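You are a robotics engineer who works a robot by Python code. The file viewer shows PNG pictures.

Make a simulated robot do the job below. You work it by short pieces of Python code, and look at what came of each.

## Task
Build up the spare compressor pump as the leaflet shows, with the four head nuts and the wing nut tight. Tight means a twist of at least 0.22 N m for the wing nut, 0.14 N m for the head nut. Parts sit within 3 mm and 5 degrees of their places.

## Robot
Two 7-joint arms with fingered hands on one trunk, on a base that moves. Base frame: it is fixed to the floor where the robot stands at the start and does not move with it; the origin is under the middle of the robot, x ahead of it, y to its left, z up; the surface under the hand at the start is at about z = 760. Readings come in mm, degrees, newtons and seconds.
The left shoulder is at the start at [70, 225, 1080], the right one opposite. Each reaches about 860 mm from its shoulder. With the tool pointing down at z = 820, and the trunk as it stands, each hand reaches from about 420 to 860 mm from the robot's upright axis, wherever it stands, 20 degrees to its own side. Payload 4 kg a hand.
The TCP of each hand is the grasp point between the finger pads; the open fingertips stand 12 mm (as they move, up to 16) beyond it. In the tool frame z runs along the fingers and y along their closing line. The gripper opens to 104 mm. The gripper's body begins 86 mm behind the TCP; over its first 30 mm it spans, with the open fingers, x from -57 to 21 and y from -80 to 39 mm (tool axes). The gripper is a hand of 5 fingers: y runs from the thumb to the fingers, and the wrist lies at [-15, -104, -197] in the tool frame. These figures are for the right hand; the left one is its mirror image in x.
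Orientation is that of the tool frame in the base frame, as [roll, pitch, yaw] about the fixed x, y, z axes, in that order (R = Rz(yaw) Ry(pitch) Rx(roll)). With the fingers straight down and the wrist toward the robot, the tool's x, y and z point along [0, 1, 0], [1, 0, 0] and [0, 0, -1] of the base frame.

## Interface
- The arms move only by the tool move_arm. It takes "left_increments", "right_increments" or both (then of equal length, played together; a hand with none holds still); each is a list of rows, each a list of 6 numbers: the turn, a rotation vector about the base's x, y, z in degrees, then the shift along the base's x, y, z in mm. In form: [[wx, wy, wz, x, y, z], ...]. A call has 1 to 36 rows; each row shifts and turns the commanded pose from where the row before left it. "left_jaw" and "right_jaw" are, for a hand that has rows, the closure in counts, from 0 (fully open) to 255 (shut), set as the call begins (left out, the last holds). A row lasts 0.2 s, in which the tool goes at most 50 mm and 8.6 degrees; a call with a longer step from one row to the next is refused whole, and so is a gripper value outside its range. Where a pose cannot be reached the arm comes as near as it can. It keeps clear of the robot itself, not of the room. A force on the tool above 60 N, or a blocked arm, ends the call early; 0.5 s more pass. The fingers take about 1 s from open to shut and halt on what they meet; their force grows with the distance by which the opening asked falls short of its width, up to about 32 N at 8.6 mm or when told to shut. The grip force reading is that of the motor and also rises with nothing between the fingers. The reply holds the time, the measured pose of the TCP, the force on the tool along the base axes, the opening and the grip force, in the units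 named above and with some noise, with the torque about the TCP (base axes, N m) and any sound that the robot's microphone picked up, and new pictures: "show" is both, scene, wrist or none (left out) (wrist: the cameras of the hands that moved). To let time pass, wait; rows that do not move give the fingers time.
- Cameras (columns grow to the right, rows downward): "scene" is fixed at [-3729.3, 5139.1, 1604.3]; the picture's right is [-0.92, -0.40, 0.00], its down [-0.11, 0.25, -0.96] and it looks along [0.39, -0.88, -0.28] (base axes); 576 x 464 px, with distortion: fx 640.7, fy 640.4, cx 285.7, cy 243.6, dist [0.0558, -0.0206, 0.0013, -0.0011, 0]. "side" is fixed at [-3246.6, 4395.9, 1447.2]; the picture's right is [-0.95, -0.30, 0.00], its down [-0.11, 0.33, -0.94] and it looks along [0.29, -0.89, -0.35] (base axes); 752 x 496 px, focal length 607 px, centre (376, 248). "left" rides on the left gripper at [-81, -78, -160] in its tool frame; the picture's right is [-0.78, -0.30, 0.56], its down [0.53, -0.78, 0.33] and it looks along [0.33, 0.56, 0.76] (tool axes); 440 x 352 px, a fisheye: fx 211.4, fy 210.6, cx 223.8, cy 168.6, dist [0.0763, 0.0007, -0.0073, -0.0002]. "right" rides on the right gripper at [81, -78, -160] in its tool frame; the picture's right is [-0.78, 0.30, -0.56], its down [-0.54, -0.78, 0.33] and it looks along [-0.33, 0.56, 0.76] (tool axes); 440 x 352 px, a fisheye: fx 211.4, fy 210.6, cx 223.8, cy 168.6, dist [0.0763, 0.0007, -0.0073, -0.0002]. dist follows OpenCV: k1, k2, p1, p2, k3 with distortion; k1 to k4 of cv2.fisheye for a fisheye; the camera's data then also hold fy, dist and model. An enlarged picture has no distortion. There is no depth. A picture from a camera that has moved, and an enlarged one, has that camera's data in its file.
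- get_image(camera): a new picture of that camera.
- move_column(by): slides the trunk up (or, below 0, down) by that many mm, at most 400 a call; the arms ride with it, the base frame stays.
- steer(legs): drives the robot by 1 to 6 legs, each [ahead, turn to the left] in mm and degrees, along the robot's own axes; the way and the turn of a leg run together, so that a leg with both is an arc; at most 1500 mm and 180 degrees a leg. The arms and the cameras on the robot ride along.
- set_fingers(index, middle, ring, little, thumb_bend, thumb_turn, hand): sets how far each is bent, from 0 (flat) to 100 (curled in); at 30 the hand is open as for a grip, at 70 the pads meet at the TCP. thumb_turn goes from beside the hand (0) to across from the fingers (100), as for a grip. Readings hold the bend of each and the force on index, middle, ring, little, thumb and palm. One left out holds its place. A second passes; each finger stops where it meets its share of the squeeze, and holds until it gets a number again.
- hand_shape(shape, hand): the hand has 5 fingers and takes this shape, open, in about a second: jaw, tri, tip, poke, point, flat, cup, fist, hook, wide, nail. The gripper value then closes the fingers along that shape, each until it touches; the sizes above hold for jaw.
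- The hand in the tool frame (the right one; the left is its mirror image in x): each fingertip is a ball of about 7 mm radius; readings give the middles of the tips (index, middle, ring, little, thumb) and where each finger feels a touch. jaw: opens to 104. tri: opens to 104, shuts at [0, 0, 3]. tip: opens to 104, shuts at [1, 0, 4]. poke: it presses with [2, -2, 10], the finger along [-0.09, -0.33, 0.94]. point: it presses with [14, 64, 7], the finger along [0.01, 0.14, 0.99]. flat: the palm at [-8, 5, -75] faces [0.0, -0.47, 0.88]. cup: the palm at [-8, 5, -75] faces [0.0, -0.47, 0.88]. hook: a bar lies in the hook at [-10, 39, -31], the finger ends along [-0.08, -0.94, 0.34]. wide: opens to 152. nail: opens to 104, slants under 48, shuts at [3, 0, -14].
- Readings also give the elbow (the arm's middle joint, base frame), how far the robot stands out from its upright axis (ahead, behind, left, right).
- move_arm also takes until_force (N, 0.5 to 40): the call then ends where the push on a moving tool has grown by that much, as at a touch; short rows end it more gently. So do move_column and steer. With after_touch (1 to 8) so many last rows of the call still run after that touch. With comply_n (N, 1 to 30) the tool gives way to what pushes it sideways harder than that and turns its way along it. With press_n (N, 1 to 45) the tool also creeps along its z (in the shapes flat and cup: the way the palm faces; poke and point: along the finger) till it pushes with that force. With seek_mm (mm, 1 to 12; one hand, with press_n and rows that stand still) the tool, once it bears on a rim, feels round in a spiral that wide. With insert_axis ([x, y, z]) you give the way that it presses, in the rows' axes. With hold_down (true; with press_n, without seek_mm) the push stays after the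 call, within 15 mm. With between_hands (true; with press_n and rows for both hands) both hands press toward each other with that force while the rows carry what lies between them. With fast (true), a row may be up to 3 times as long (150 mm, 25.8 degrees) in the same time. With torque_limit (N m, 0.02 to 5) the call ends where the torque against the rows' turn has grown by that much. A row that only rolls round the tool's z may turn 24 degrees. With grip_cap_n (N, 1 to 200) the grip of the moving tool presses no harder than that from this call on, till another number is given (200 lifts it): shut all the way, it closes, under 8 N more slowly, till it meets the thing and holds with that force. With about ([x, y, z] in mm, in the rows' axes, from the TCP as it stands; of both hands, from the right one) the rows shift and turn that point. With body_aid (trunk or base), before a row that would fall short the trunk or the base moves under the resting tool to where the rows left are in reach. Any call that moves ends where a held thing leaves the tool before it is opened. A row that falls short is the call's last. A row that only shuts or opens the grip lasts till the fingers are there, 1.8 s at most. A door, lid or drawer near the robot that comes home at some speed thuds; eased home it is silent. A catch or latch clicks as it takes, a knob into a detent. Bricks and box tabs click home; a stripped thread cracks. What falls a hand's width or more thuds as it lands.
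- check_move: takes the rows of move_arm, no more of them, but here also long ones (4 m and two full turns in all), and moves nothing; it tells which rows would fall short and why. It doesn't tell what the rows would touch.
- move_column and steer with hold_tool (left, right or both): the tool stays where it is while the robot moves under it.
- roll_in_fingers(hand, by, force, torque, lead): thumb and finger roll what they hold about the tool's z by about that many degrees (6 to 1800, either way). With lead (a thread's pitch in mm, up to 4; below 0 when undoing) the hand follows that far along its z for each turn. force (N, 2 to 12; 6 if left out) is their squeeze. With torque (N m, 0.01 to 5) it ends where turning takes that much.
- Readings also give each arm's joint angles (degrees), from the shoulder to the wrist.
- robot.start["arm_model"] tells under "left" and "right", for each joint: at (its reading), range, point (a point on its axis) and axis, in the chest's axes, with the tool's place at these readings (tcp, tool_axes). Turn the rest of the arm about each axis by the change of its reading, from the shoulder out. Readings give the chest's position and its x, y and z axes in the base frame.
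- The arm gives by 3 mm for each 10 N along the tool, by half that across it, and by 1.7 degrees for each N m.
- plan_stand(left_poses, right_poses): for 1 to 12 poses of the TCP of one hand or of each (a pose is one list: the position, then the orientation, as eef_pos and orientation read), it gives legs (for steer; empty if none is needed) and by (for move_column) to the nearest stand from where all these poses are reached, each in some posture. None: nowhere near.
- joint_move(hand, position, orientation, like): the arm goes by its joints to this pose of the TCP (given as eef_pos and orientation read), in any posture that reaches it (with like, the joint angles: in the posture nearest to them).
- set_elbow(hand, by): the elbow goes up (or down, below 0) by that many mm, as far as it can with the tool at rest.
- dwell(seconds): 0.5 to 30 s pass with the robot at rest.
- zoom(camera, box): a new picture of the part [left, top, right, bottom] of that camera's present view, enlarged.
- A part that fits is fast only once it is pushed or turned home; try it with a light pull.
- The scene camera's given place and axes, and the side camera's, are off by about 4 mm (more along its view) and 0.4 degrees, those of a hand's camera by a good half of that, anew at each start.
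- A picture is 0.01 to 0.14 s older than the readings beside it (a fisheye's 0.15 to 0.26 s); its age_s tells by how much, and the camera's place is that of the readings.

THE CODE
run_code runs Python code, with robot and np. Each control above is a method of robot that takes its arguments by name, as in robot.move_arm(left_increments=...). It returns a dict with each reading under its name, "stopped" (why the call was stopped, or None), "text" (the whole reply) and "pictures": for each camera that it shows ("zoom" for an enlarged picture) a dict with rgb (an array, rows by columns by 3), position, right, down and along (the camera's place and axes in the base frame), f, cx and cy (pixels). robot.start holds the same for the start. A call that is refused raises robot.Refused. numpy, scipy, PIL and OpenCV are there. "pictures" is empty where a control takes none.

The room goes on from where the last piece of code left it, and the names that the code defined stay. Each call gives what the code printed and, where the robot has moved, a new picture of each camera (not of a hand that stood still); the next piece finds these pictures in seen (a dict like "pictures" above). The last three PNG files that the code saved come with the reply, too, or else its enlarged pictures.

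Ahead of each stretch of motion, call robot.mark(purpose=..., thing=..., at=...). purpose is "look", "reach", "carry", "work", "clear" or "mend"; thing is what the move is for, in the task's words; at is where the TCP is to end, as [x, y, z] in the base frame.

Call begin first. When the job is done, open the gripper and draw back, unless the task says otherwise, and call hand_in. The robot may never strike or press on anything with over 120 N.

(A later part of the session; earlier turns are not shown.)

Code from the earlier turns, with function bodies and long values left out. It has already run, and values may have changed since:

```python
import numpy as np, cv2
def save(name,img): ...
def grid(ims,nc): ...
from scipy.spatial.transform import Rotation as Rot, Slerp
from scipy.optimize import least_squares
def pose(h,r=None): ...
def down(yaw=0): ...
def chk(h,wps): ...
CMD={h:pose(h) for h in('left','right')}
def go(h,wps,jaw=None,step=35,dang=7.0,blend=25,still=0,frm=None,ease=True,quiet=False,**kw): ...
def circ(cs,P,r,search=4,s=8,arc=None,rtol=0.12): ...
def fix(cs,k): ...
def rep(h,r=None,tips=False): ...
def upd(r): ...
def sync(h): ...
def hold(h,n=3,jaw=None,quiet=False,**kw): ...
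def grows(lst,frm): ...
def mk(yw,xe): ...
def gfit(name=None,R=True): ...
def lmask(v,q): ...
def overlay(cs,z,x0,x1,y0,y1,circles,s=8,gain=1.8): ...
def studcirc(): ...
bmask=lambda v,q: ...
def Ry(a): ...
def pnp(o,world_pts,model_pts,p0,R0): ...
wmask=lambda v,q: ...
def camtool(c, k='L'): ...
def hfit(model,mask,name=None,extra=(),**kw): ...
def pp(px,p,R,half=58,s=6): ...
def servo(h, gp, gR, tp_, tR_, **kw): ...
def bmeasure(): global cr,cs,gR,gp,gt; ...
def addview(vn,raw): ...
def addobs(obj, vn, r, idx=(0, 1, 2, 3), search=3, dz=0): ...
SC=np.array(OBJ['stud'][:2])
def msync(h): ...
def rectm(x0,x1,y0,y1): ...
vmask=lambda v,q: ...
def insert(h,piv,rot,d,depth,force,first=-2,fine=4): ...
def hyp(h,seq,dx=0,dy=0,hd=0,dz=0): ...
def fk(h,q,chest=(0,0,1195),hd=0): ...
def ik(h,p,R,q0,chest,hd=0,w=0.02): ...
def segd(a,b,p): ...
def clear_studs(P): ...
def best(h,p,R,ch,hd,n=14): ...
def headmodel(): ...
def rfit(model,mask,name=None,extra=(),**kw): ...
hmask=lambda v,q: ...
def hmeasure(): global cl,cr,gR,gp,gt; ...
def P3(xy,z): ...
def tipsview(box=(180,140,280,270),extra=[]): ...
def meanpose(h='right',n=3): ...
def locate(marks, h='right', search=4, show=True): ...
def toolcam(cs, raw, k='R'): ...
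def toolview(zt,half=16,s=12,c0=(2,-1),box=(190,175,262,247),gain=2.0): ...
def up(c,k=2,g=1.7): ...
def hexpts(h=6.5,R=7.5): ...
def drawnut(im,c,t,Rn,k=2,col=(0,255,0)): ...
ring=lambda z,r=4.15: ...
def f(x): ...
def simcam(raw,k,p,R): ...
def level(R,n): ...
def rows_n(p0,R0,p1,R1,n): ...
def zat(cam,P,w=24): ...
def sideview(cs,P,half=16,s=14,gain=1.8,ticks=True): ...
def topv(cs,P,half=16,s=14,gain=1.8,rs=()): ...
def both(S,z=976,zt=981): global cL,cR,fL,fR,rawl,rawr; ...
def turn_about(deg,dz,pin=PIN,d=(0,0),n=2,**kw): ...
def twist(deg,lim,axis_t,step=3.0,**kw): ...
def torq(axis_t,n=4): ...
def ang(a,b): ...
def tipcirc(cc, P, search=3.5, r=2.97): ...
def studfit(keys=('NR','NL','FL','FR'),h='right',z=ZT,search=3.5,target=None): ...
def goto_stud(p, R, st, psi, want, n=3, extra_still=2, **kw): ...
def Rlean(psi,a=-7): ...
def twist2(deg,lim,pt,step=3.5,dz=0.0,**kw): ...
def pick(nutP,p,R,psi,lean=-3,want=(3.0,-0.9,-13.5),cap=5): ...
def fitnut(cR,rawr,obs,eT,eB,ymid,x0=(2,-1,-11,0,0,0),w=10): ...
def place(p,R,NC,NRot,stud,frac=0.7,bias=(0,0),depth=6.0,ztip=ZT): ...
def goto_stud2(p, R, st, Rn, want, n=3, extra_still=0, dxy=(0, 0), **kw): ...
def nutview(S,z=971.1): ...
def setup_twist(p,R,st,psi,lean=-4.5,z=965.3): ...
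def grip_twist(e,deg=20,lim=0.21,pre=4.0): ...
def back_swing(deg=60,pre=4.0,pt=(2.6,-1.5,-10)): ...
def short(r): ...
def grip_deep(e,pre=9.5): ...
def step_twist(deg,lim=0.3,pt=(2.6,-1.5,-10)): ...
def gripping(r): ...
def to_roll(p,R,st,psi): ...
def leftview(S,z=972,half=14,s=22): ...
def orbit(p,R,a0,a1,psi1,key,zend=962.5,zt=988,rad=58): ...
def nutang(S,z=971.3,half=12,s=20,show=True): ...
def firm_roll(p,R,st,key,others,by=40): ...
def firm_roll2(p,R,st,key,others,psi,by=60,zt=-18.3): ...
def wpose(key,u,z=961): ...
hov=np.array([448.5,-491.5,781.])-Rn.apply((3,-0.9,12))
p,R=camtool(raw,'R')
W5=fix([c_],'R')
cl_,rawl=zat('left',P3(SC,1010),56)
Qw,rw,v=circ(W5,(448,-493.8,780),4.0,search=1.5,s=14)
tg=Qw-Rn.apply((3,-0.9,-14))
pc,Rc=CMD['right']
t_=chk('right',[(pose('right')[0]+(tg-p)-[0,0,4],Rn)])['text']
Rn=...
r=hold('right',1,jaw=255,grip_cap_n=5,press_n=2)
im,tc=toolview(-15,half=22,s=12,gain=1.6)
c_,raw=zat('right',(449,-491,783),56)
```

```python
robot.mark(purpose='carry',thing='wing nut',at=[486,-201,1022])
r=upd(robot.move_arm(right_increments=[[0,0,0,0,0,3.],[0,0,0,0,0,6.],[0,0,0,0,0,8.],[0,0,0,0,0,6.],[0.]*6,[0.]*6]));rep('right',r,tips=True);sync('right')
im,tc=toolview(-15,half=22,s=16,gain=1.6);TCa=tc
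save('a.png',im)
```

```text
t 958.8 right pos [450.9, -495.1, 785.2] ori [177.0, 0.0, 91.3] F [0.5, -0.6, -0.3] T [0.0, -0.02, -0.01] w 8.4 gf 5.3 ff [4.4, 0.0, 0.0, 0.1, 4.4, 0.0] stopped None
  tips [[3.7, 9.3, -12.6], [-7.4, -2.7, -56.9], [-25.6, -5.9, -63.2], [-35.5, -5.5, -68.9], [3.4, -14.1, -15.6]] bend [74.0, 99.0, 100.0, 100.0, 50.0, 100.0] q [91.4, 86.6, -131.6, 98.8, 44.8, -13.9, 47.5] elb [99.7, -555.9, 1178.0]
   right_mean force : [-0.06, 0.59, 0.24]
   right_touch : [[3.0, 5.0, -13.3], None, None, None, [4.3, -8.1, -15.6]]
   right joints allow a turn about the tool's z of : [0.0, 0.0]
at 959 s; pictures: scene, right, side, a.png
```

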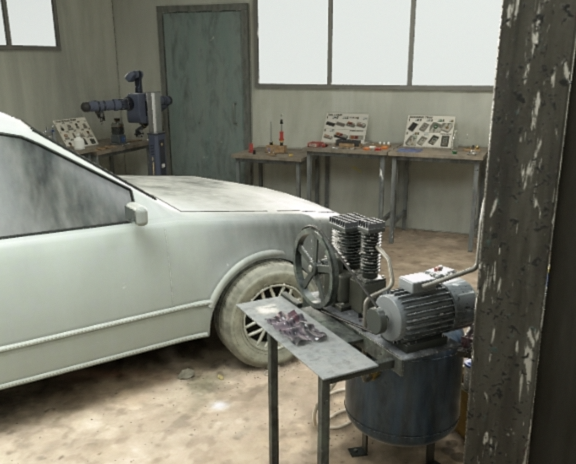

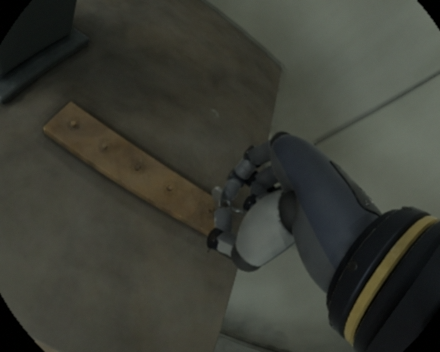

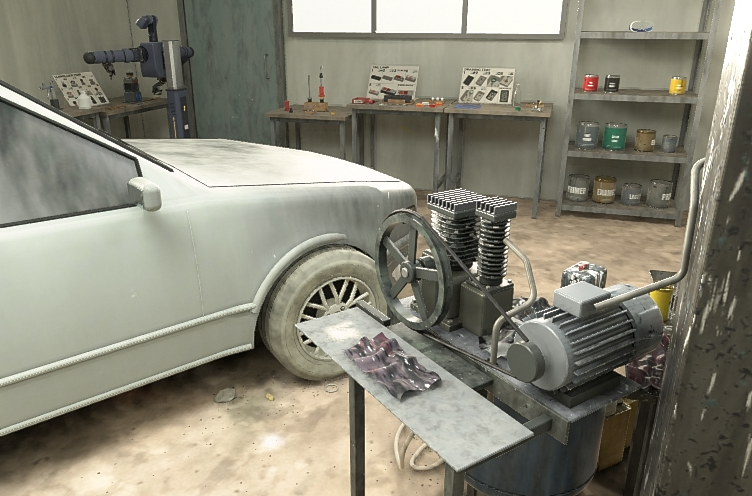

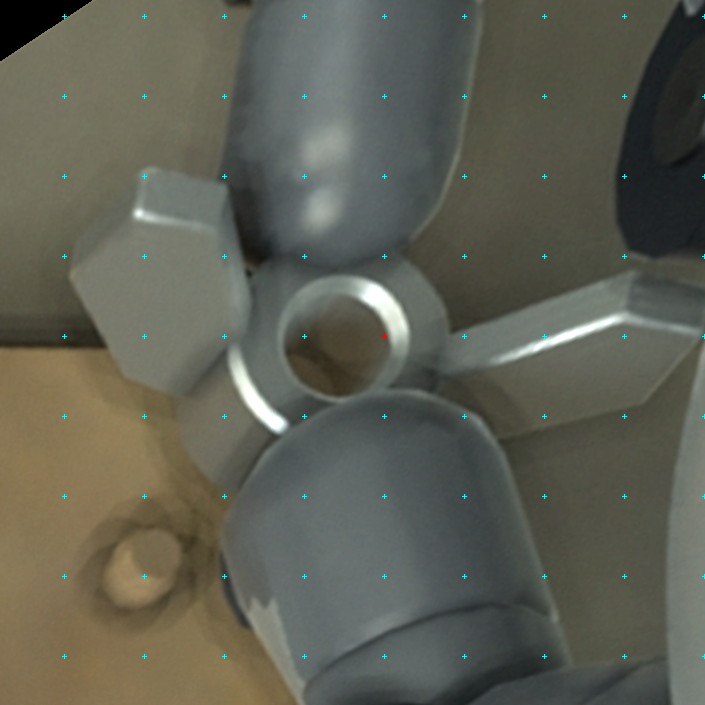

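```python
def wfit(obs,cam,x0=(2.6,-1.5,-16,0,0,0),zprior=None):
    # obs: (model point, point in the tool frame on the camera's ray); nut frame = tool frame when square, z down, origin at the hub's top
    o=cam['position']
    def f(x):
        Q=Rot.from_rotvec(x[3:],degrees=True);res=[]
        for m,P in obs:
            d=(P-o)/np.linalg.norm(P-o);res+=list(np.cross(x[:3]+Q.apply(m)-o,d))
        if zprior is not None: res.append((x[2]-zprior)*0.3)
        return res
    s=least_squares(f,x0);print('wfit',s.x.round(2),'res',np.abs(s.fun).max().round(2));return s.x[:3],Rot.from_rotvec(s.x[3:],degrees=True)
def tp(u,v,s=16,half=22,c0=(2,-1),z=-15): return np.array([c0[0]+half-u/s,c0[1]+half-v/s,z])
obs=[((0,0,0),tp(345,338)),((0,0,0),tp(345,338)),((16.7,1.45,-9),tp(144,168)),((16.7,-1.45,-9),tp(135,215)),((11.9,1.45,-9),tp(228,183)),((11.9,-1.45,-9),tp(218,227)),((-11.9,1.45,-9),tp(633,270)),((-11.9,-1.45,-9),tp(623,317)),((17.8,-1.45,-2.6),tp(71,273)),((10.1,-1.45,5.9),tp(124,372)),((-10.1,-1.45,5.9),tp(500,438))]
NC,NQ=wfit(obs,TCa[0],zprior=-16.5)
print(NQ.apply([0,0,1]))
im=cv2.imread('a.png')[...,::-1].copy()
def drawn(im,NC,NQ,cam,s=16,half=22,c0=(2,-1),z=-15):
    o=cam['position']
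    def px(m):
        P=NC+NQ.apply(m);P=o+(P-o)*(z-o[2])/(P[2]-o[2]);return (int((c0[0]+half-P[0])*s),int((c0[1]+half-P[1])*s))
    for sg in(1,-1):
        pl=[px((sg*a,-1.45,-b)) for a,b in((6,0),(11.9,9),(16.7,9),(17.8,2.6),(10.1,-5.9),(7,-5.9))]
        cv2.polylines(im,[np.array(pl)],False,(0,255,0),1)
    for rr,zz in((4,0),(7,0.5),(7,7)):
        for a in np.radians(np.arange(0,360,10)): cv2.circle(im,px((rr*np.cos(a),rr*np.sin(a),zz)),1,(255,0,0),-1)
    return im
save('b.png',drawn(im,NC,NQ,TCa[0]))
```

```text
wfit [  3.26  -1.28 -17.5    0.68  -4.78  14.74] res 1.74
[-0.08085698 -0.02241517  0.99647364]
at 959 s; pictures: b.png
```

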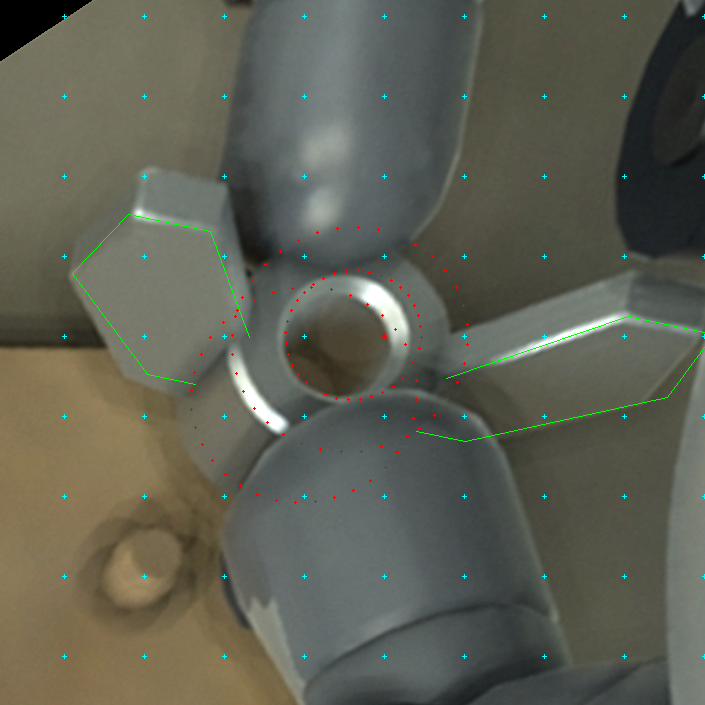

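```python
pc,Rc=CMD['right'];Rh=Rlean(48,-2)
bt=np.array([2.7,-1.4,-10.0]);hov=P3(SC,1035.5)-Rh.apply(bt)+np.array([1.0,-0.8,0])
r=go('right',[(pc+[0,0,60],Rc),((462,-450,960),Rlean(15,-3)),((480,-290,1050),Rlean(42,-2)),((hov[0],hov[1],1052),Rh),((hov[0],hov[1],1040),Rh)],step=28,blend=18,quiet=True)
r=go('right',[(hov,Rh)],step=7,still=2)
rep('right',r,tips=True)
p,R,st=studfit(keys=('NR','NL','FL'))
im,tc=toolview(-15,half=22,s=16,gain=1.6);TCb=tc
cl_,rawl=zat('left',P3(SC,1038),34);LB=fix([cl_],'L')
im2,ex=sideview(LB,P3(SC,1038),half=22,s=16,gain=1.7)
save('a.png',grid([im,im2],2))
```

```text
t 964.8 right pos [489.2, -200.8, 1027.5] ori [178.0, 0.0, 138.1] F [0.3, 0.7, 0.4] T [-0.01, 0.01, -0.01] w 8.4 gf 5.2 ff [4.1, 0.1, 0.0, 0.1, 4.0, 0.0] stopped None
   right_mean force : [-0.01, 0.04, -0.14]
   right_touch : [[3.5, 5.7, -14.1], None, None, None, [4.1, -8.3, -15.4]]
   right joints allow a turn about the tool's z of : [180.0, -180.0]
t 964.8 right pos [489.2, -200.8, 1027.5] ori [178.0, 0.0, 138.1] F [0.3, 0.7, 0.4] T [-0.01, 0.01, -0.01] w 8.4 gf 5.2 ff [4.1, 0.1, 0.0, 0.1, 4.0, 0.0] stopped None
  tips [[4.0, 10.4, -14.3], [-7.4, -2.7, -56.9], [-25.6, -5.9, -63.2], [-35.5, -5.5, -68.9], [3.4, -12.7, -14.5]] bend [74.0, 99.0, 100.0, 100.0, 50.0, 100.0] q [102.7, 66.6, -99.3, 117.4, 93.8, -50.8, 2.7] elb [214.2, -520.2, 1220.2]
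   right_mean force : [-0.01, 0.04, -0.14]
   right_touch : [[3.5, 5.7, -14.1], None, None, None, [4.1, -8.3, -15.4]]
   right joints allow a turn about the tool's z of : [180.0, -180.0]
studfit rec [ 489.5 -201.8 1026.5] corr [-1.06 -2.06  4.39  1.92] res 1.58 [[0.1, 0.7], [0.1, 0.5], [-4.5, 2.5]]
at 965 s; pictures: scene, right, side, loc.png, a.png
```

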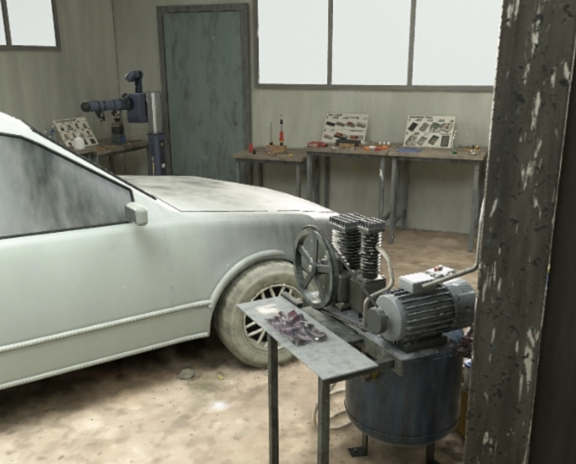

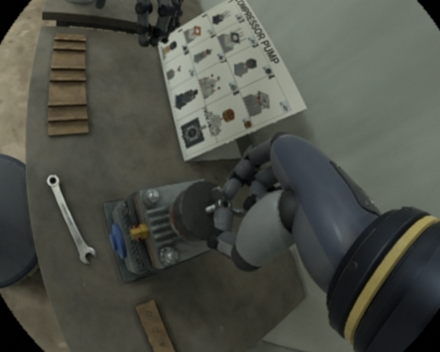

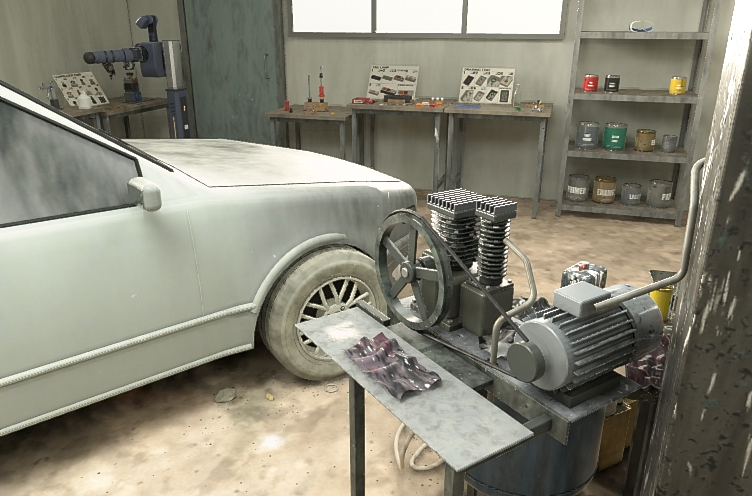

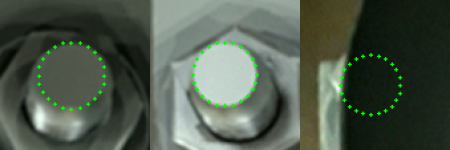

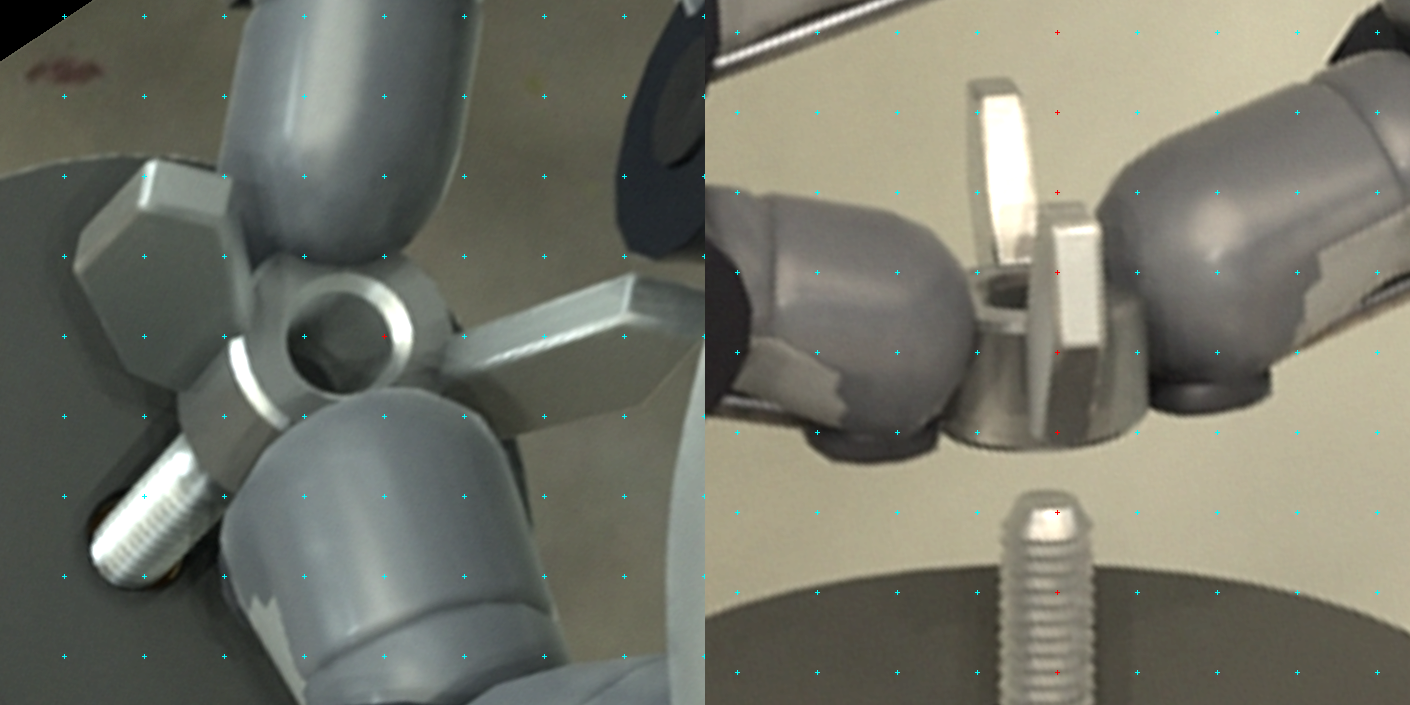

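```python
c_,raw=zat('right',P3(SC,1032),50);RB=fix([c_],'R')
im3,exR=sideview(RB,P3(SC,1032),half=24,s=16,gain=1.7);print(exR,ex,RB[0]['position'],LB[0]['position'])
save('a.png',im3)
```

```text
[ 0.07830985 -0.99692907  0.        ] [-0.90324537 -0.42912446  0.        ] [ 374.31723741 -209.6947247  1185.54327134] [ 326.83226837  133.30275891 1153.40254432]
at 965 s; pictures: a.png
```

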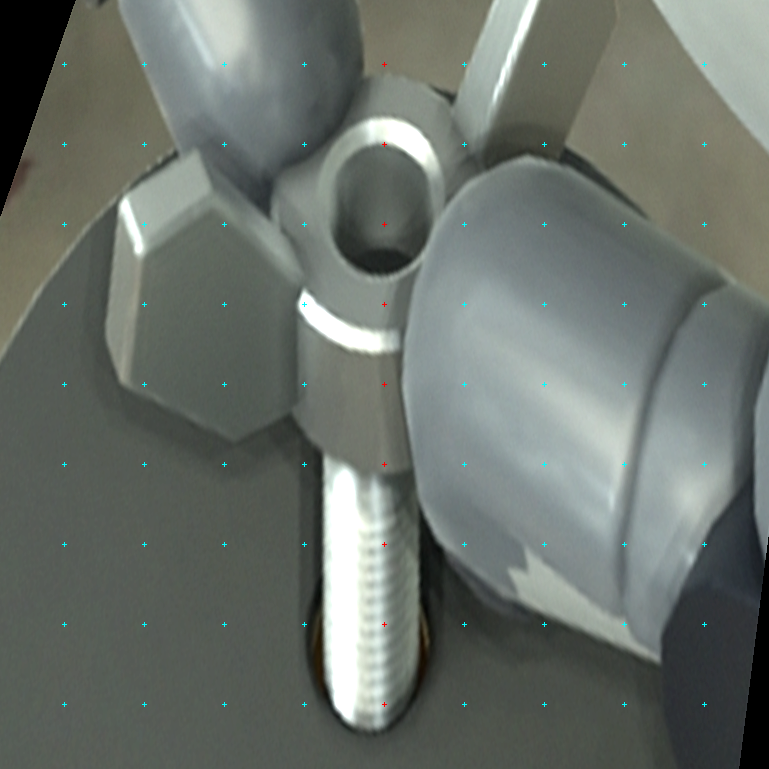

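```python
rows=[[0,0,0,-0.7,0.5,-1.0],[0,0,0,-0.5,0.2,-1.2]]+[[0,0,0,0,0,-1.1]]*6+[[0.]*6]
r=upd(robot.move_arm(right_increments=rows,until_force=1.8));rep('right',r,tips=True);sync('right')
def both(z=1030,half=22,s=15):
    c_,raw=zat('right',P3(SC,z),52);RB=fix([c_],'R');cl_,rawl=zat('left',P3(SC,z),34);LB=fix([cl_],'L')
    a,e1=sideview(RB,P3(SC,z),half=half,s=s,gain=1.6);b,e2=sideview(LB,P3(SC,z),half=half,s=s,gain=1.6)
    print('exR',e1.round(2),'exL',e2.round(2));save('a.png',grid([a,b],2));return RB,LB
RB,LB=both(1032)
```

```text
t 966.9 right pos [490.5, -200.3, 1017.7] ori [178.0, 0.0, 138.2] F [-0.3, 0.1, -0.4] T [-0.01, -0.02, 0.01] w 8.4 gf 5.4 ff [4.1, 0.1, 0.1, 0.0, 4.2, 0.0] stopped None
  tips [[4.0, 10.4, -14.3], [-7.4, -2.7, -56.9], [-25.6, -5.9, -63.2], [-35.5, -5.5, -68.9], [3.4, -12.7, -14.5]] bend [74.0, 99.0, 100.0, 100.0, 50.0, 100.0] q [101.7, 66.7, -99.7, 117.7, 92.7, -49.8, 2.9] elb [214.6, -521.7, 1217.1]
   right_touch : [[3.4, 6.7, -13.3], None, None, None, [4.3, -8.6, -15.1]]
   right joints allow a turn about the tool's z of : [170.0, -180.0]
exR [ 0.09 -1.    0.  ] exL [-0.9  -0.43  0.  ]
at 967 s; pictures: scene, right, side, a.png
```

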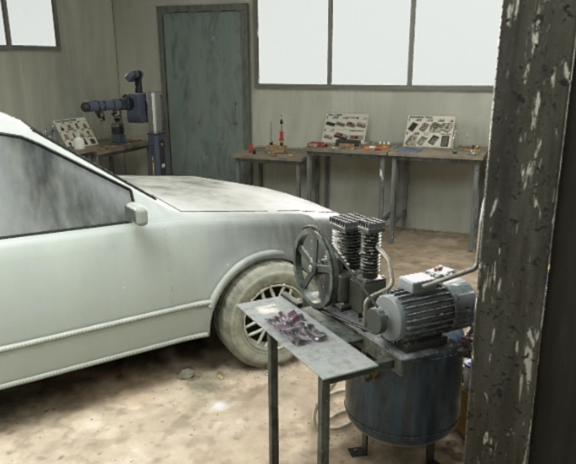

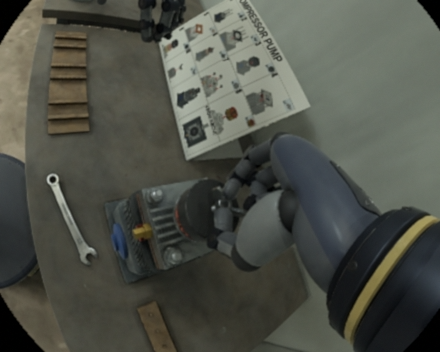

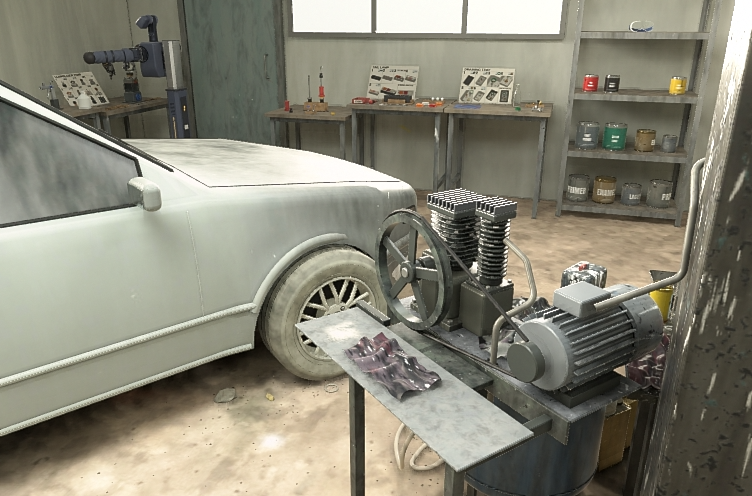

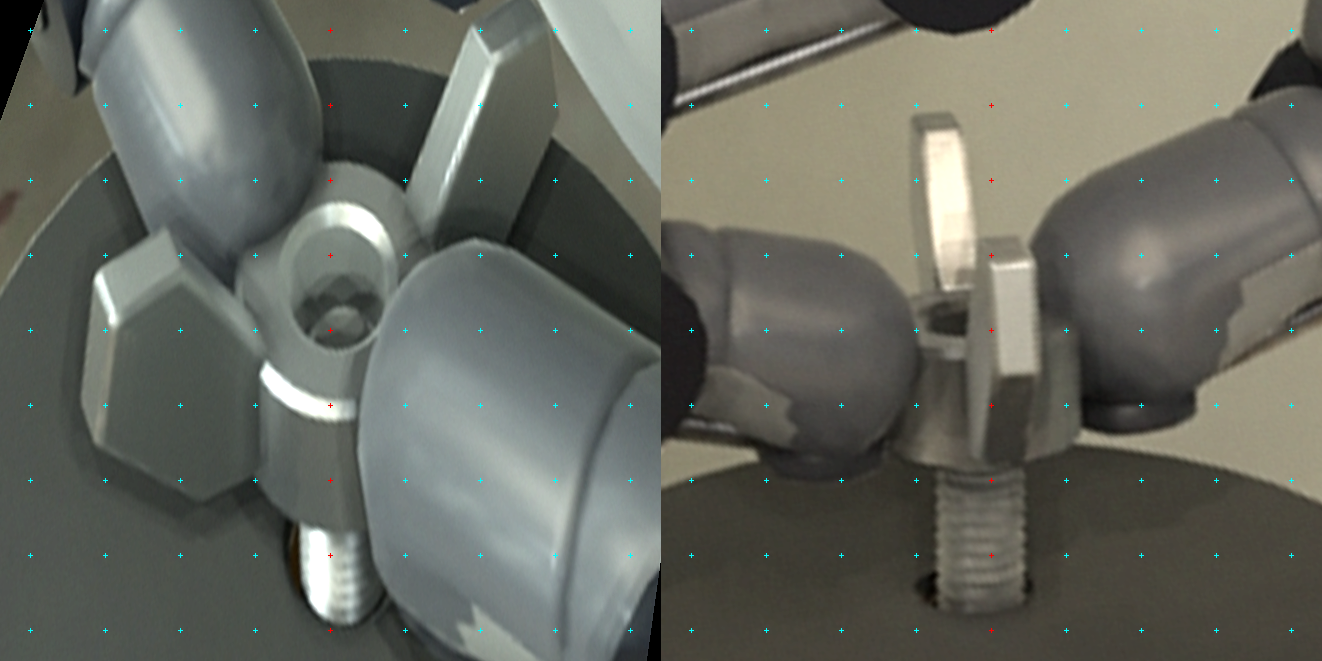

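```python
p,R=pose('right');ab=R.apply([3.2,-1.2,-14])
robot.mark(purpose='work',thing='wing nut',at=[486.,-201.,1015.])
rows=[[0.]*6]*2+[[0,0,-4.,0,0,0]]+[[0,0,-8.,0,0,0]]*7+[[0,0,-4.,0,0,0],[0.]*6]
r=upd(robot.move_arm(right_increments=rows,about=[float(x) for x in ab],press_n=1.5));rep('right',r,tips=True);sync('right')
RB,LB=both(1030)
```

```text
t 969.8 right pos [486.5, -203.8, 1013.0] ori [177.9, -0.2, 74.3] F [0.6, -0.8, 1.6] T [0.0, -0.01, 0.05] w 8.6 gf 2.9 ff [5.9, 0.1, 0.0, 0.0, 6.2, 0.0] stopped None
  tips [[4.0, 10.4, -14.3], [-7.4, -2.7, -56.9], [-25.6, -5.9, -63.2], [-35.5, -5.5, -68.9], [1.9, -13.8, -14.9]] bend [74.0, 99.0, 100.0, 100.0, 50.0, 100.0] q [100.0, 54.4, -98.2, 129.6, 55.3, -87.1, 92.7] elb [274.1, -482.4, 1223.5]
   right_touch : [[3.5, 6.0, -12.7], None, None, None, [3.5, -8.1, -13.8]]
   right joints allow a turn about the tool's z of : [90.0, -240.0]
exR [-0.85 -0.52  0.  ] exL [-0.9  -0.43  0.  ]
at 970 s; pictures: scene, right, side, a.png
```

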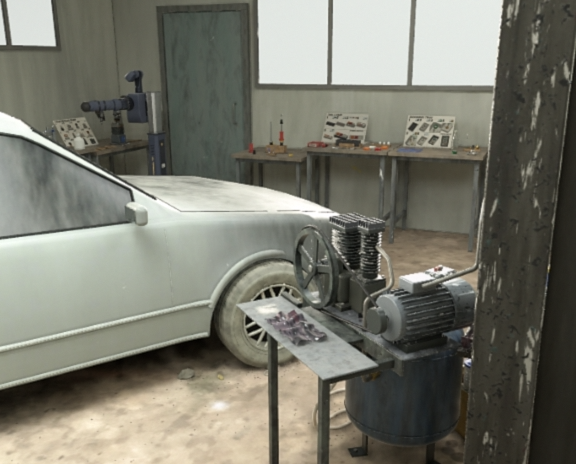

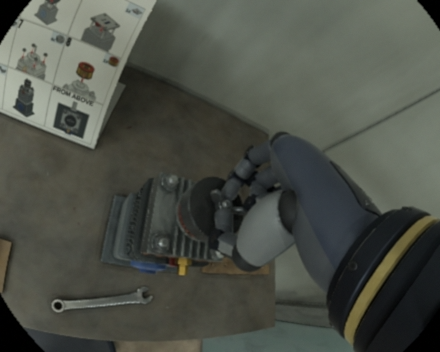

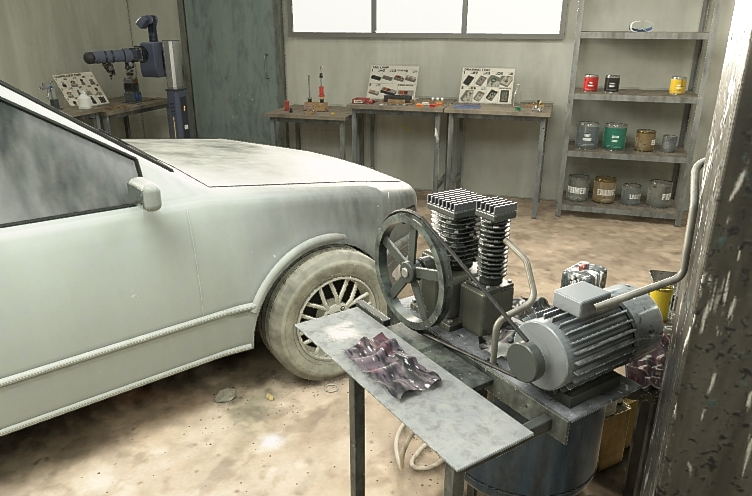

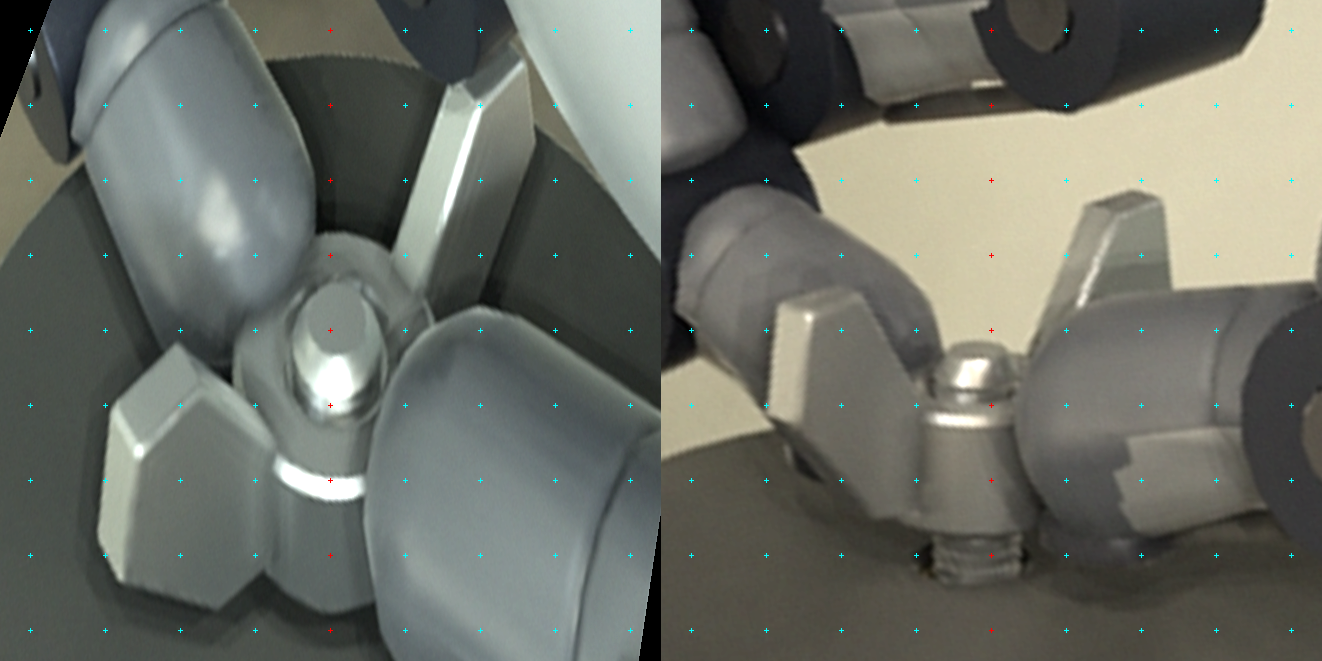

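```python
pc,Rc=CMD['right'];Ro=down(22)
r=hold('right',1,jaw=192,quiet=True)
up_=P3(SC,1037)-Ro.apply((2.5,0,0))
r=go('right',[(pc+[0,0,13],Rc),(up_,Ro)],step=12,dang=8,blend=4,quiet=True)
r=upd(robot.hand_shape(shape='tip',hand='right'));rep('right',r,tips=True)
ent=P3(SC,1030.5)+25*np.array([np.cos(np.radians(5)),np.sin(np.radians(5)),0])
r=go('right',[(ent-Ro.apply((5,33,4)),Ro)],jaw=125,step=5,still=2);rep('right',r,tips=True)
p,R,st=studfit(keys=('NR','NL','FL'))
RB,LB=both(1028,half=36,s=9)
save('b.png',topv(RB,P3(SC,1035),half=24,s=12,gain=1.6))
```

```text
t 974.3 right pos [487.9, -204.5, 1036.3] ori [180.0, 0.3, 111.8] F [-0.2, 0.6, -0.4] T [0.02, -0.01, 0.01] w 91.3 gf 0.1 ff [0.0, 0.0, 0.0, 0.1, 0.1, 0.0] stopped None
  tips [[0.3, 56.6, 2.9], [-9.0, -4.1, -46.5], [-24.7, -7.0, -54.8], [-35.8, -7.5, -61.7], [0.8, -57.9, 2.2]] bend [32.0, 93.0, 95.0, 96.0, 35.0, 98.0] q [101.5, 64.7, -95.1, 124.9, 72.2, -63.4, 43.9] elb [224.5, -516.3, 1221.7]
t 976.2 right pos [482.5, -215.8, 1031.9] ori [-180.0, 0.3, 111.6] F [-0.3, 0.0, 0.1] T [0.01, -0.02, 0.01] w 52.8 gf 0.0 ff [0.0, 0.0, 0.0, 0.0, 0.0, 0.0] stopped None
   right_mean force : [0.08, -0.08, -0.29]
   right joints allow a turn about the tool's z of : [130.0, -200.0]
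t 976.2 right pos [482.5, -215.8, 1031.9] ori [-180.0, 0.3, 111.6] F [-0.3, 0.0, 0.1] T [0.01, -0.02, 0.01] w 52.8 gf 0.0 ff [0.0, 0.0, 0.0, 0.0, 0.0, 0.0] stopped None
  tips [[-0.4, 34.3, 4.6], [-8.8, -4.5, -47.8], [-24.7, -7.0, -54.8], [-35.8, -7.5, -61.7], [0.3, -33.5, 2.3]] bend [49.0, 93.0, 95.0, 96.0, 52.0, 100.0] q [101.2, 67.1, -95.0, 125.7, 72.5, -62.9, 42.2] elb [210.6, -522.8, 1217.8]
   right_mean force : [0.08, -0.08, -0.29]
   right joints allow a turn about the tool's z of : [130.0, -200.0]
studfit rec [ 482.5 -217.4 1032.4] corr [-0.34  1.55 -0.02 -0.08] res 0.03 [[0.3, -1.5], [0.4, -1.5], [0.4, -1.6]]
exR [-0.28 -0.96  0.  ] exL [-0.9  -0.43  0.  ]
at 976 s; pictures: scene, right, side, loc.png, a.png, b.png
```

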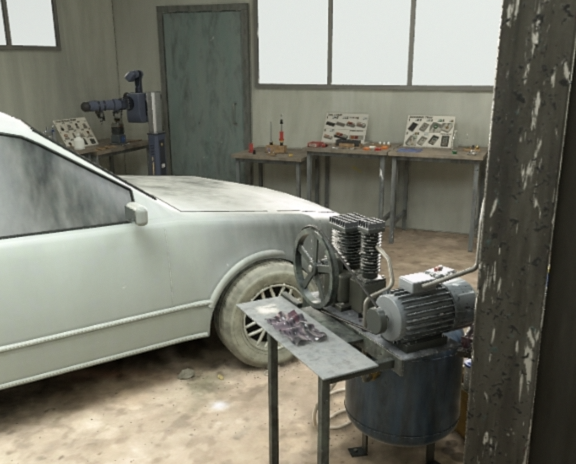

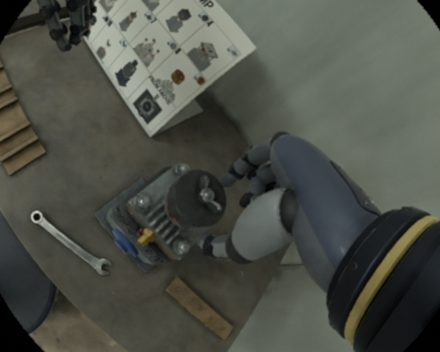

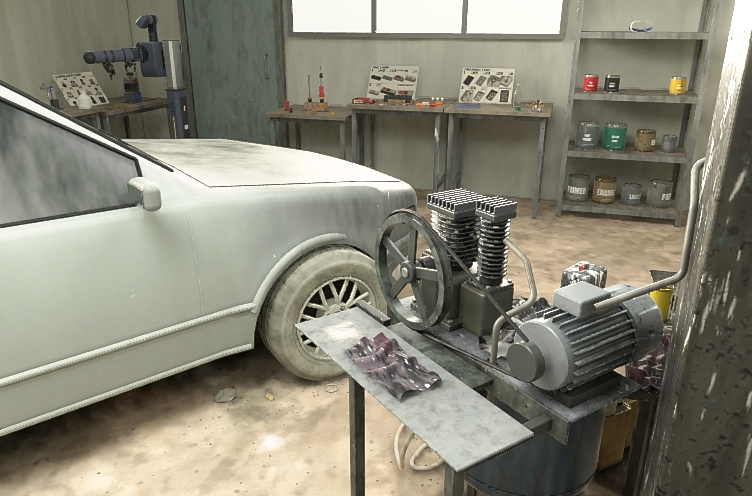

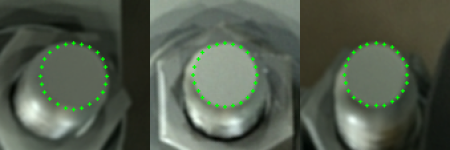

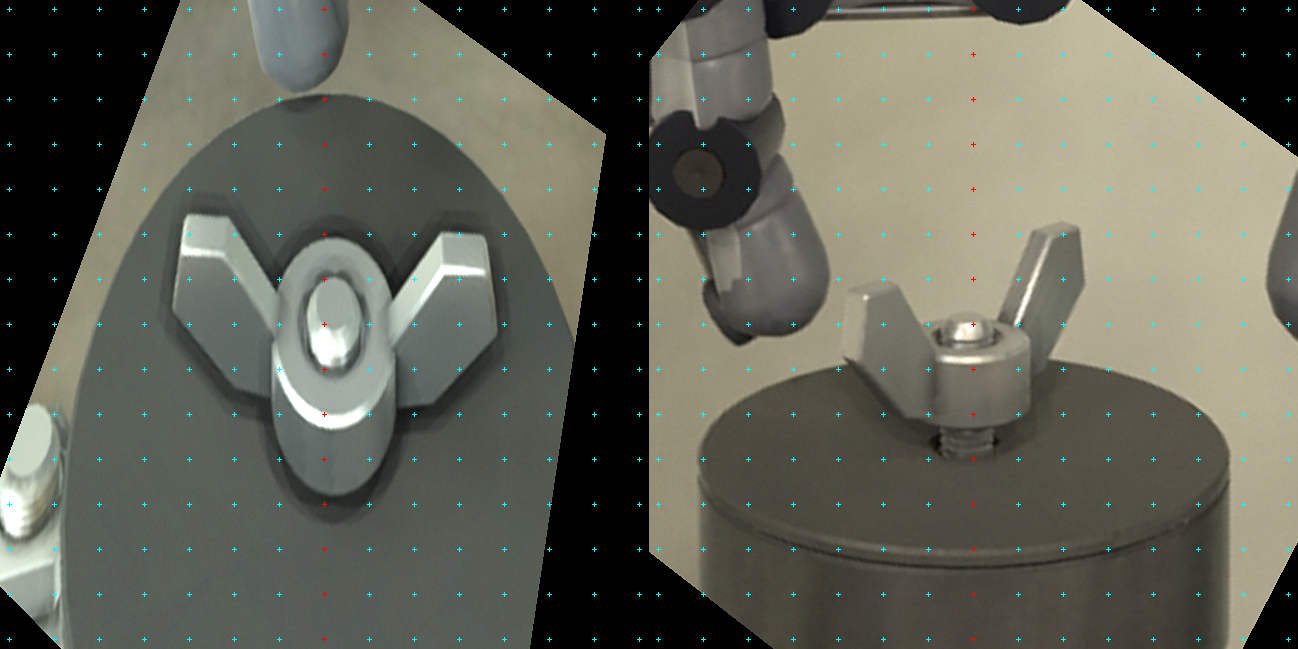

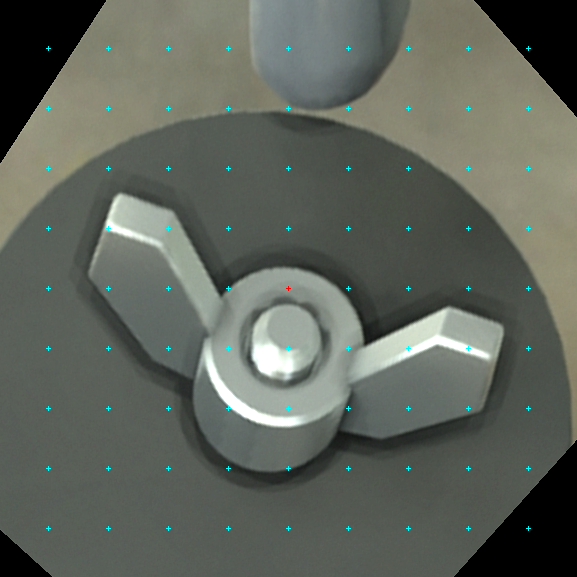

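```python
ORB=dict(pos=np.array([26.6,-3.2,1027.9]),a=-7.0)
def spin(n,da=24,rho=16.0,z0=None,dz=-1.0,entry=0,uf=4):
    P=[ORB['pos'].copy()];a=ORB['a'];r0=np.hypot(*P[0][:2]);z=P[0][2];A=[a]
    for i in range(entry):
        u=(i+1)/entry;a-=16;rr=r0+(rho-r0)*np.sin(u*np.pi/2);P.append(np.array([rr*np.cos(np.radians(a)),rr*np.sin(np.radians(a)),P[0][2]+(z0-P[0][2])*u]));A.append(a);z=z0
    for i in range(n):
        a-=da;z+=dz*da/360;P.append(np.array([rho*np.cos(np.radians(a)),rho*np.sin(np.radians(a)),z]));A.append(a)
    rows=[[0.,0.,0.]+[float(x) for x in P[i+1]-P[i]] for i in range(len(P)-1)]
    p0,_=pose('right');r=upd(robot.move_arm(right_increments=rows,until_force=uf));rep('right',r,tips=True);p1,_=pose('right')
    if r['stopped']:
        import re
        k=int(re.search(r'row (\d+)',r['stopped']).group(1));q=ORB['pos']+(p1-p0);aa=np.degrees(np.arctan2(q[1],q[0]));aa+=360*round((A[k]-aa)/360)
        ORB.update(pos=q,a=aa)
    else: ORB.update(pos=P[-1],a=a)
    print('cmd',P[-1].round(1),'by reading',(P[0]+p1-p0).round(1),ORB);sync('right');return r
robot.mark(purpose='work',thing='wing nut',at=[457.,-213.,1032.])
r=spin(32,entry=4,z0=1030.4)
RB,LB=both(1026,half=30,s=11)
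```

```text
t 979.0 right pos [440.6, -220.8, 1036.4] ori [-180.0, 0.3, 111.6] F [-0.2, -0.1, 0.0] T [-0.05, -0.01, 0.0] w 50.5 gf 0.0 ff [0.0, 0.0, 0.0, 0.1, 0.0, 0.1] stopped stopped in row 9 (right hand): the force on the tool changed by as much as was asked; the commanded pose now lies on the row's line, as far along as the tool got
  tips [[1.1, 30.7, 3.6], [-9.0, -4.4, -47.7], [-24.7, -7.0, -54.8], [-35.8, -7.5, -61.7], [-0.8, -33.6, 4.4]] bend [51.0, 93.0, 95.0, 96.0, 52.0, 100.0] q [101.3, 72.7, -93.4, 133.9, 72.4, -65.2, 44.4] elb [182.1, -535.8, 1213.4]
   right joints allow a turn about the tool's z of : [120.0, -210.0]
   stopped in row 9 (right hand) : the force on the tool changed by as much as was asked; the commanded pose now lies on the row's line, as far along as the tool got
cmd [  -7.8  -14.  1028.3] by reading [ -15.3   -8.2 1032.4] {'pos': array([ -15.3,   -8.2, 1032.4]), 'a': np.float64(-151.8110189254262)}
exR [-0.17 -0.99  0.  ] exL [-0.9  -0.43  0.  ]
at 979 s; pictures: scene, right, side, a.png
```

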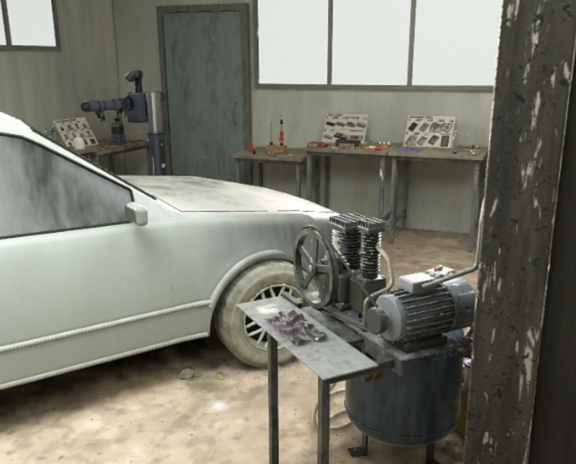

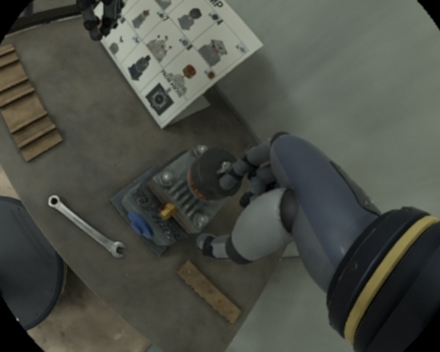

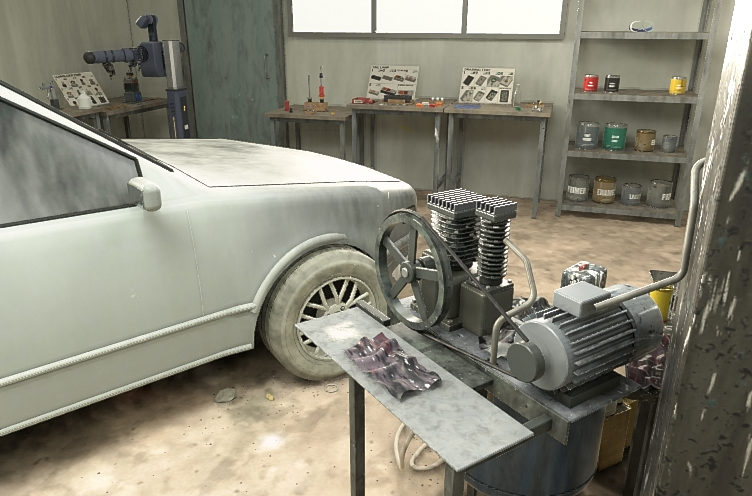

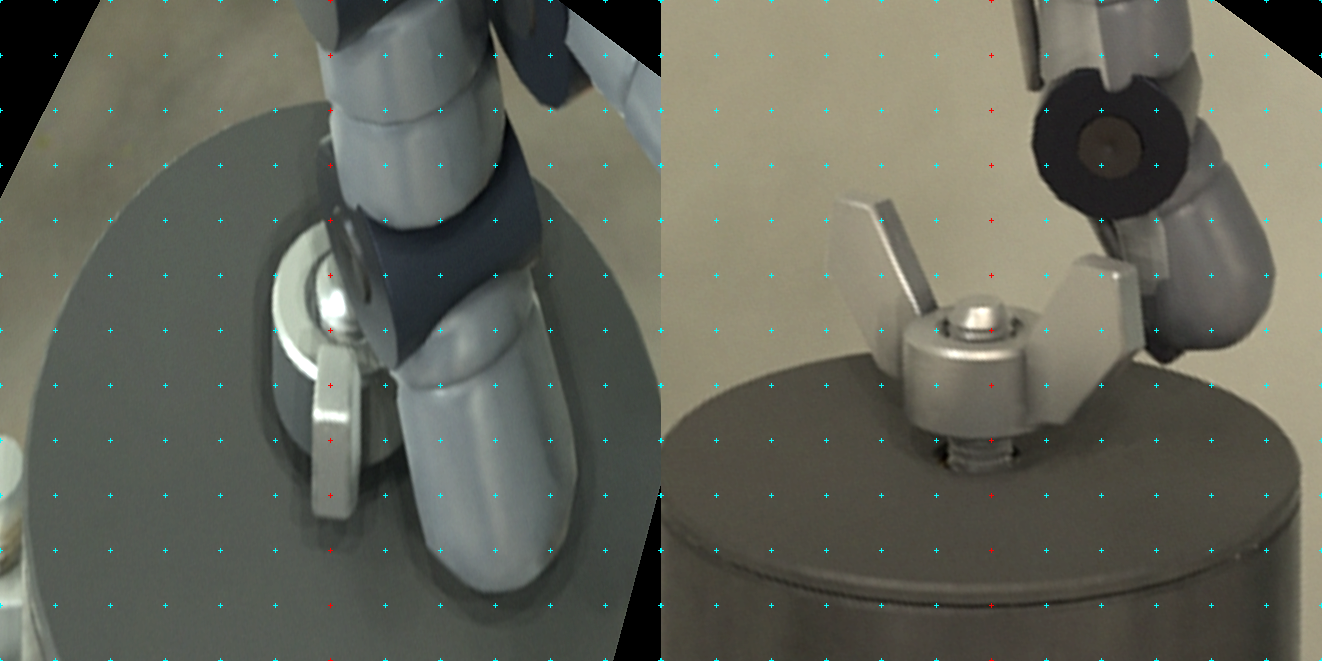

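```python
ORB.update(pos=np.array([-17.2,-9.9,1029.8]),a=-150.0)
r=spin(34,entry=2,z0=1030.7,rho=18.0,da=22,uf=4.5)
RB,LB=both(1026,half=30,s=11)
```

```text
t 989.1 right pos [439.2, -217.3, 1033.7] ori [179.8, 0.2, 111.3] F [-0.5, -0.7, -0.5] T [-0.02, -0.03, -0.03] w 51.5 gf 0.0 ff [0.4, 0.0, 0.0, 0.1, 0.1, 0.2] stopped stopped in row 36 (right hand): the force on the tool changed by as much as was asked; the commanded pose now lies on the row's line, as far along as the tool got
  tips [[1.1, 31.3, 4.3], [-9.0, -4.4, -47.7], [-24.7, -7.0, -54.8], [-35.8, -7.5, -61.7], [-0.8, -33.6, 4.4]] bend [51.0, 93.0, 95.0, 96.0, 52.0, 100.0] q [99.7, 72.1, -91.9, 134.4, 71.2, -65.9, 45.9] elb [185.6, -534.0, 1211.5]
   right_touch : [[7.5, 38.8, -2.1], None, None, None, None]
   right joints allow a turn about the tool's z of : [120.0, -210.0]
   stopped in row 36 (right hand) : the force on the tool changed by as much as was asked; the commanded pose now lies on the row's line, as far along as the tool got
cmd [ -15.6    9.  1028.6] by reading [ -18.6   -6.4 1027.1] {'pos': array([ -18.6,   -6.4, 1027.1]), 'a': np.float64(-881.0123759121299)}
exR [-0.2  -0.98  0.  ] exL [-0.9  -0.43  0.  ]
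at 989 s; pictures: scene, right, side, a.png
```

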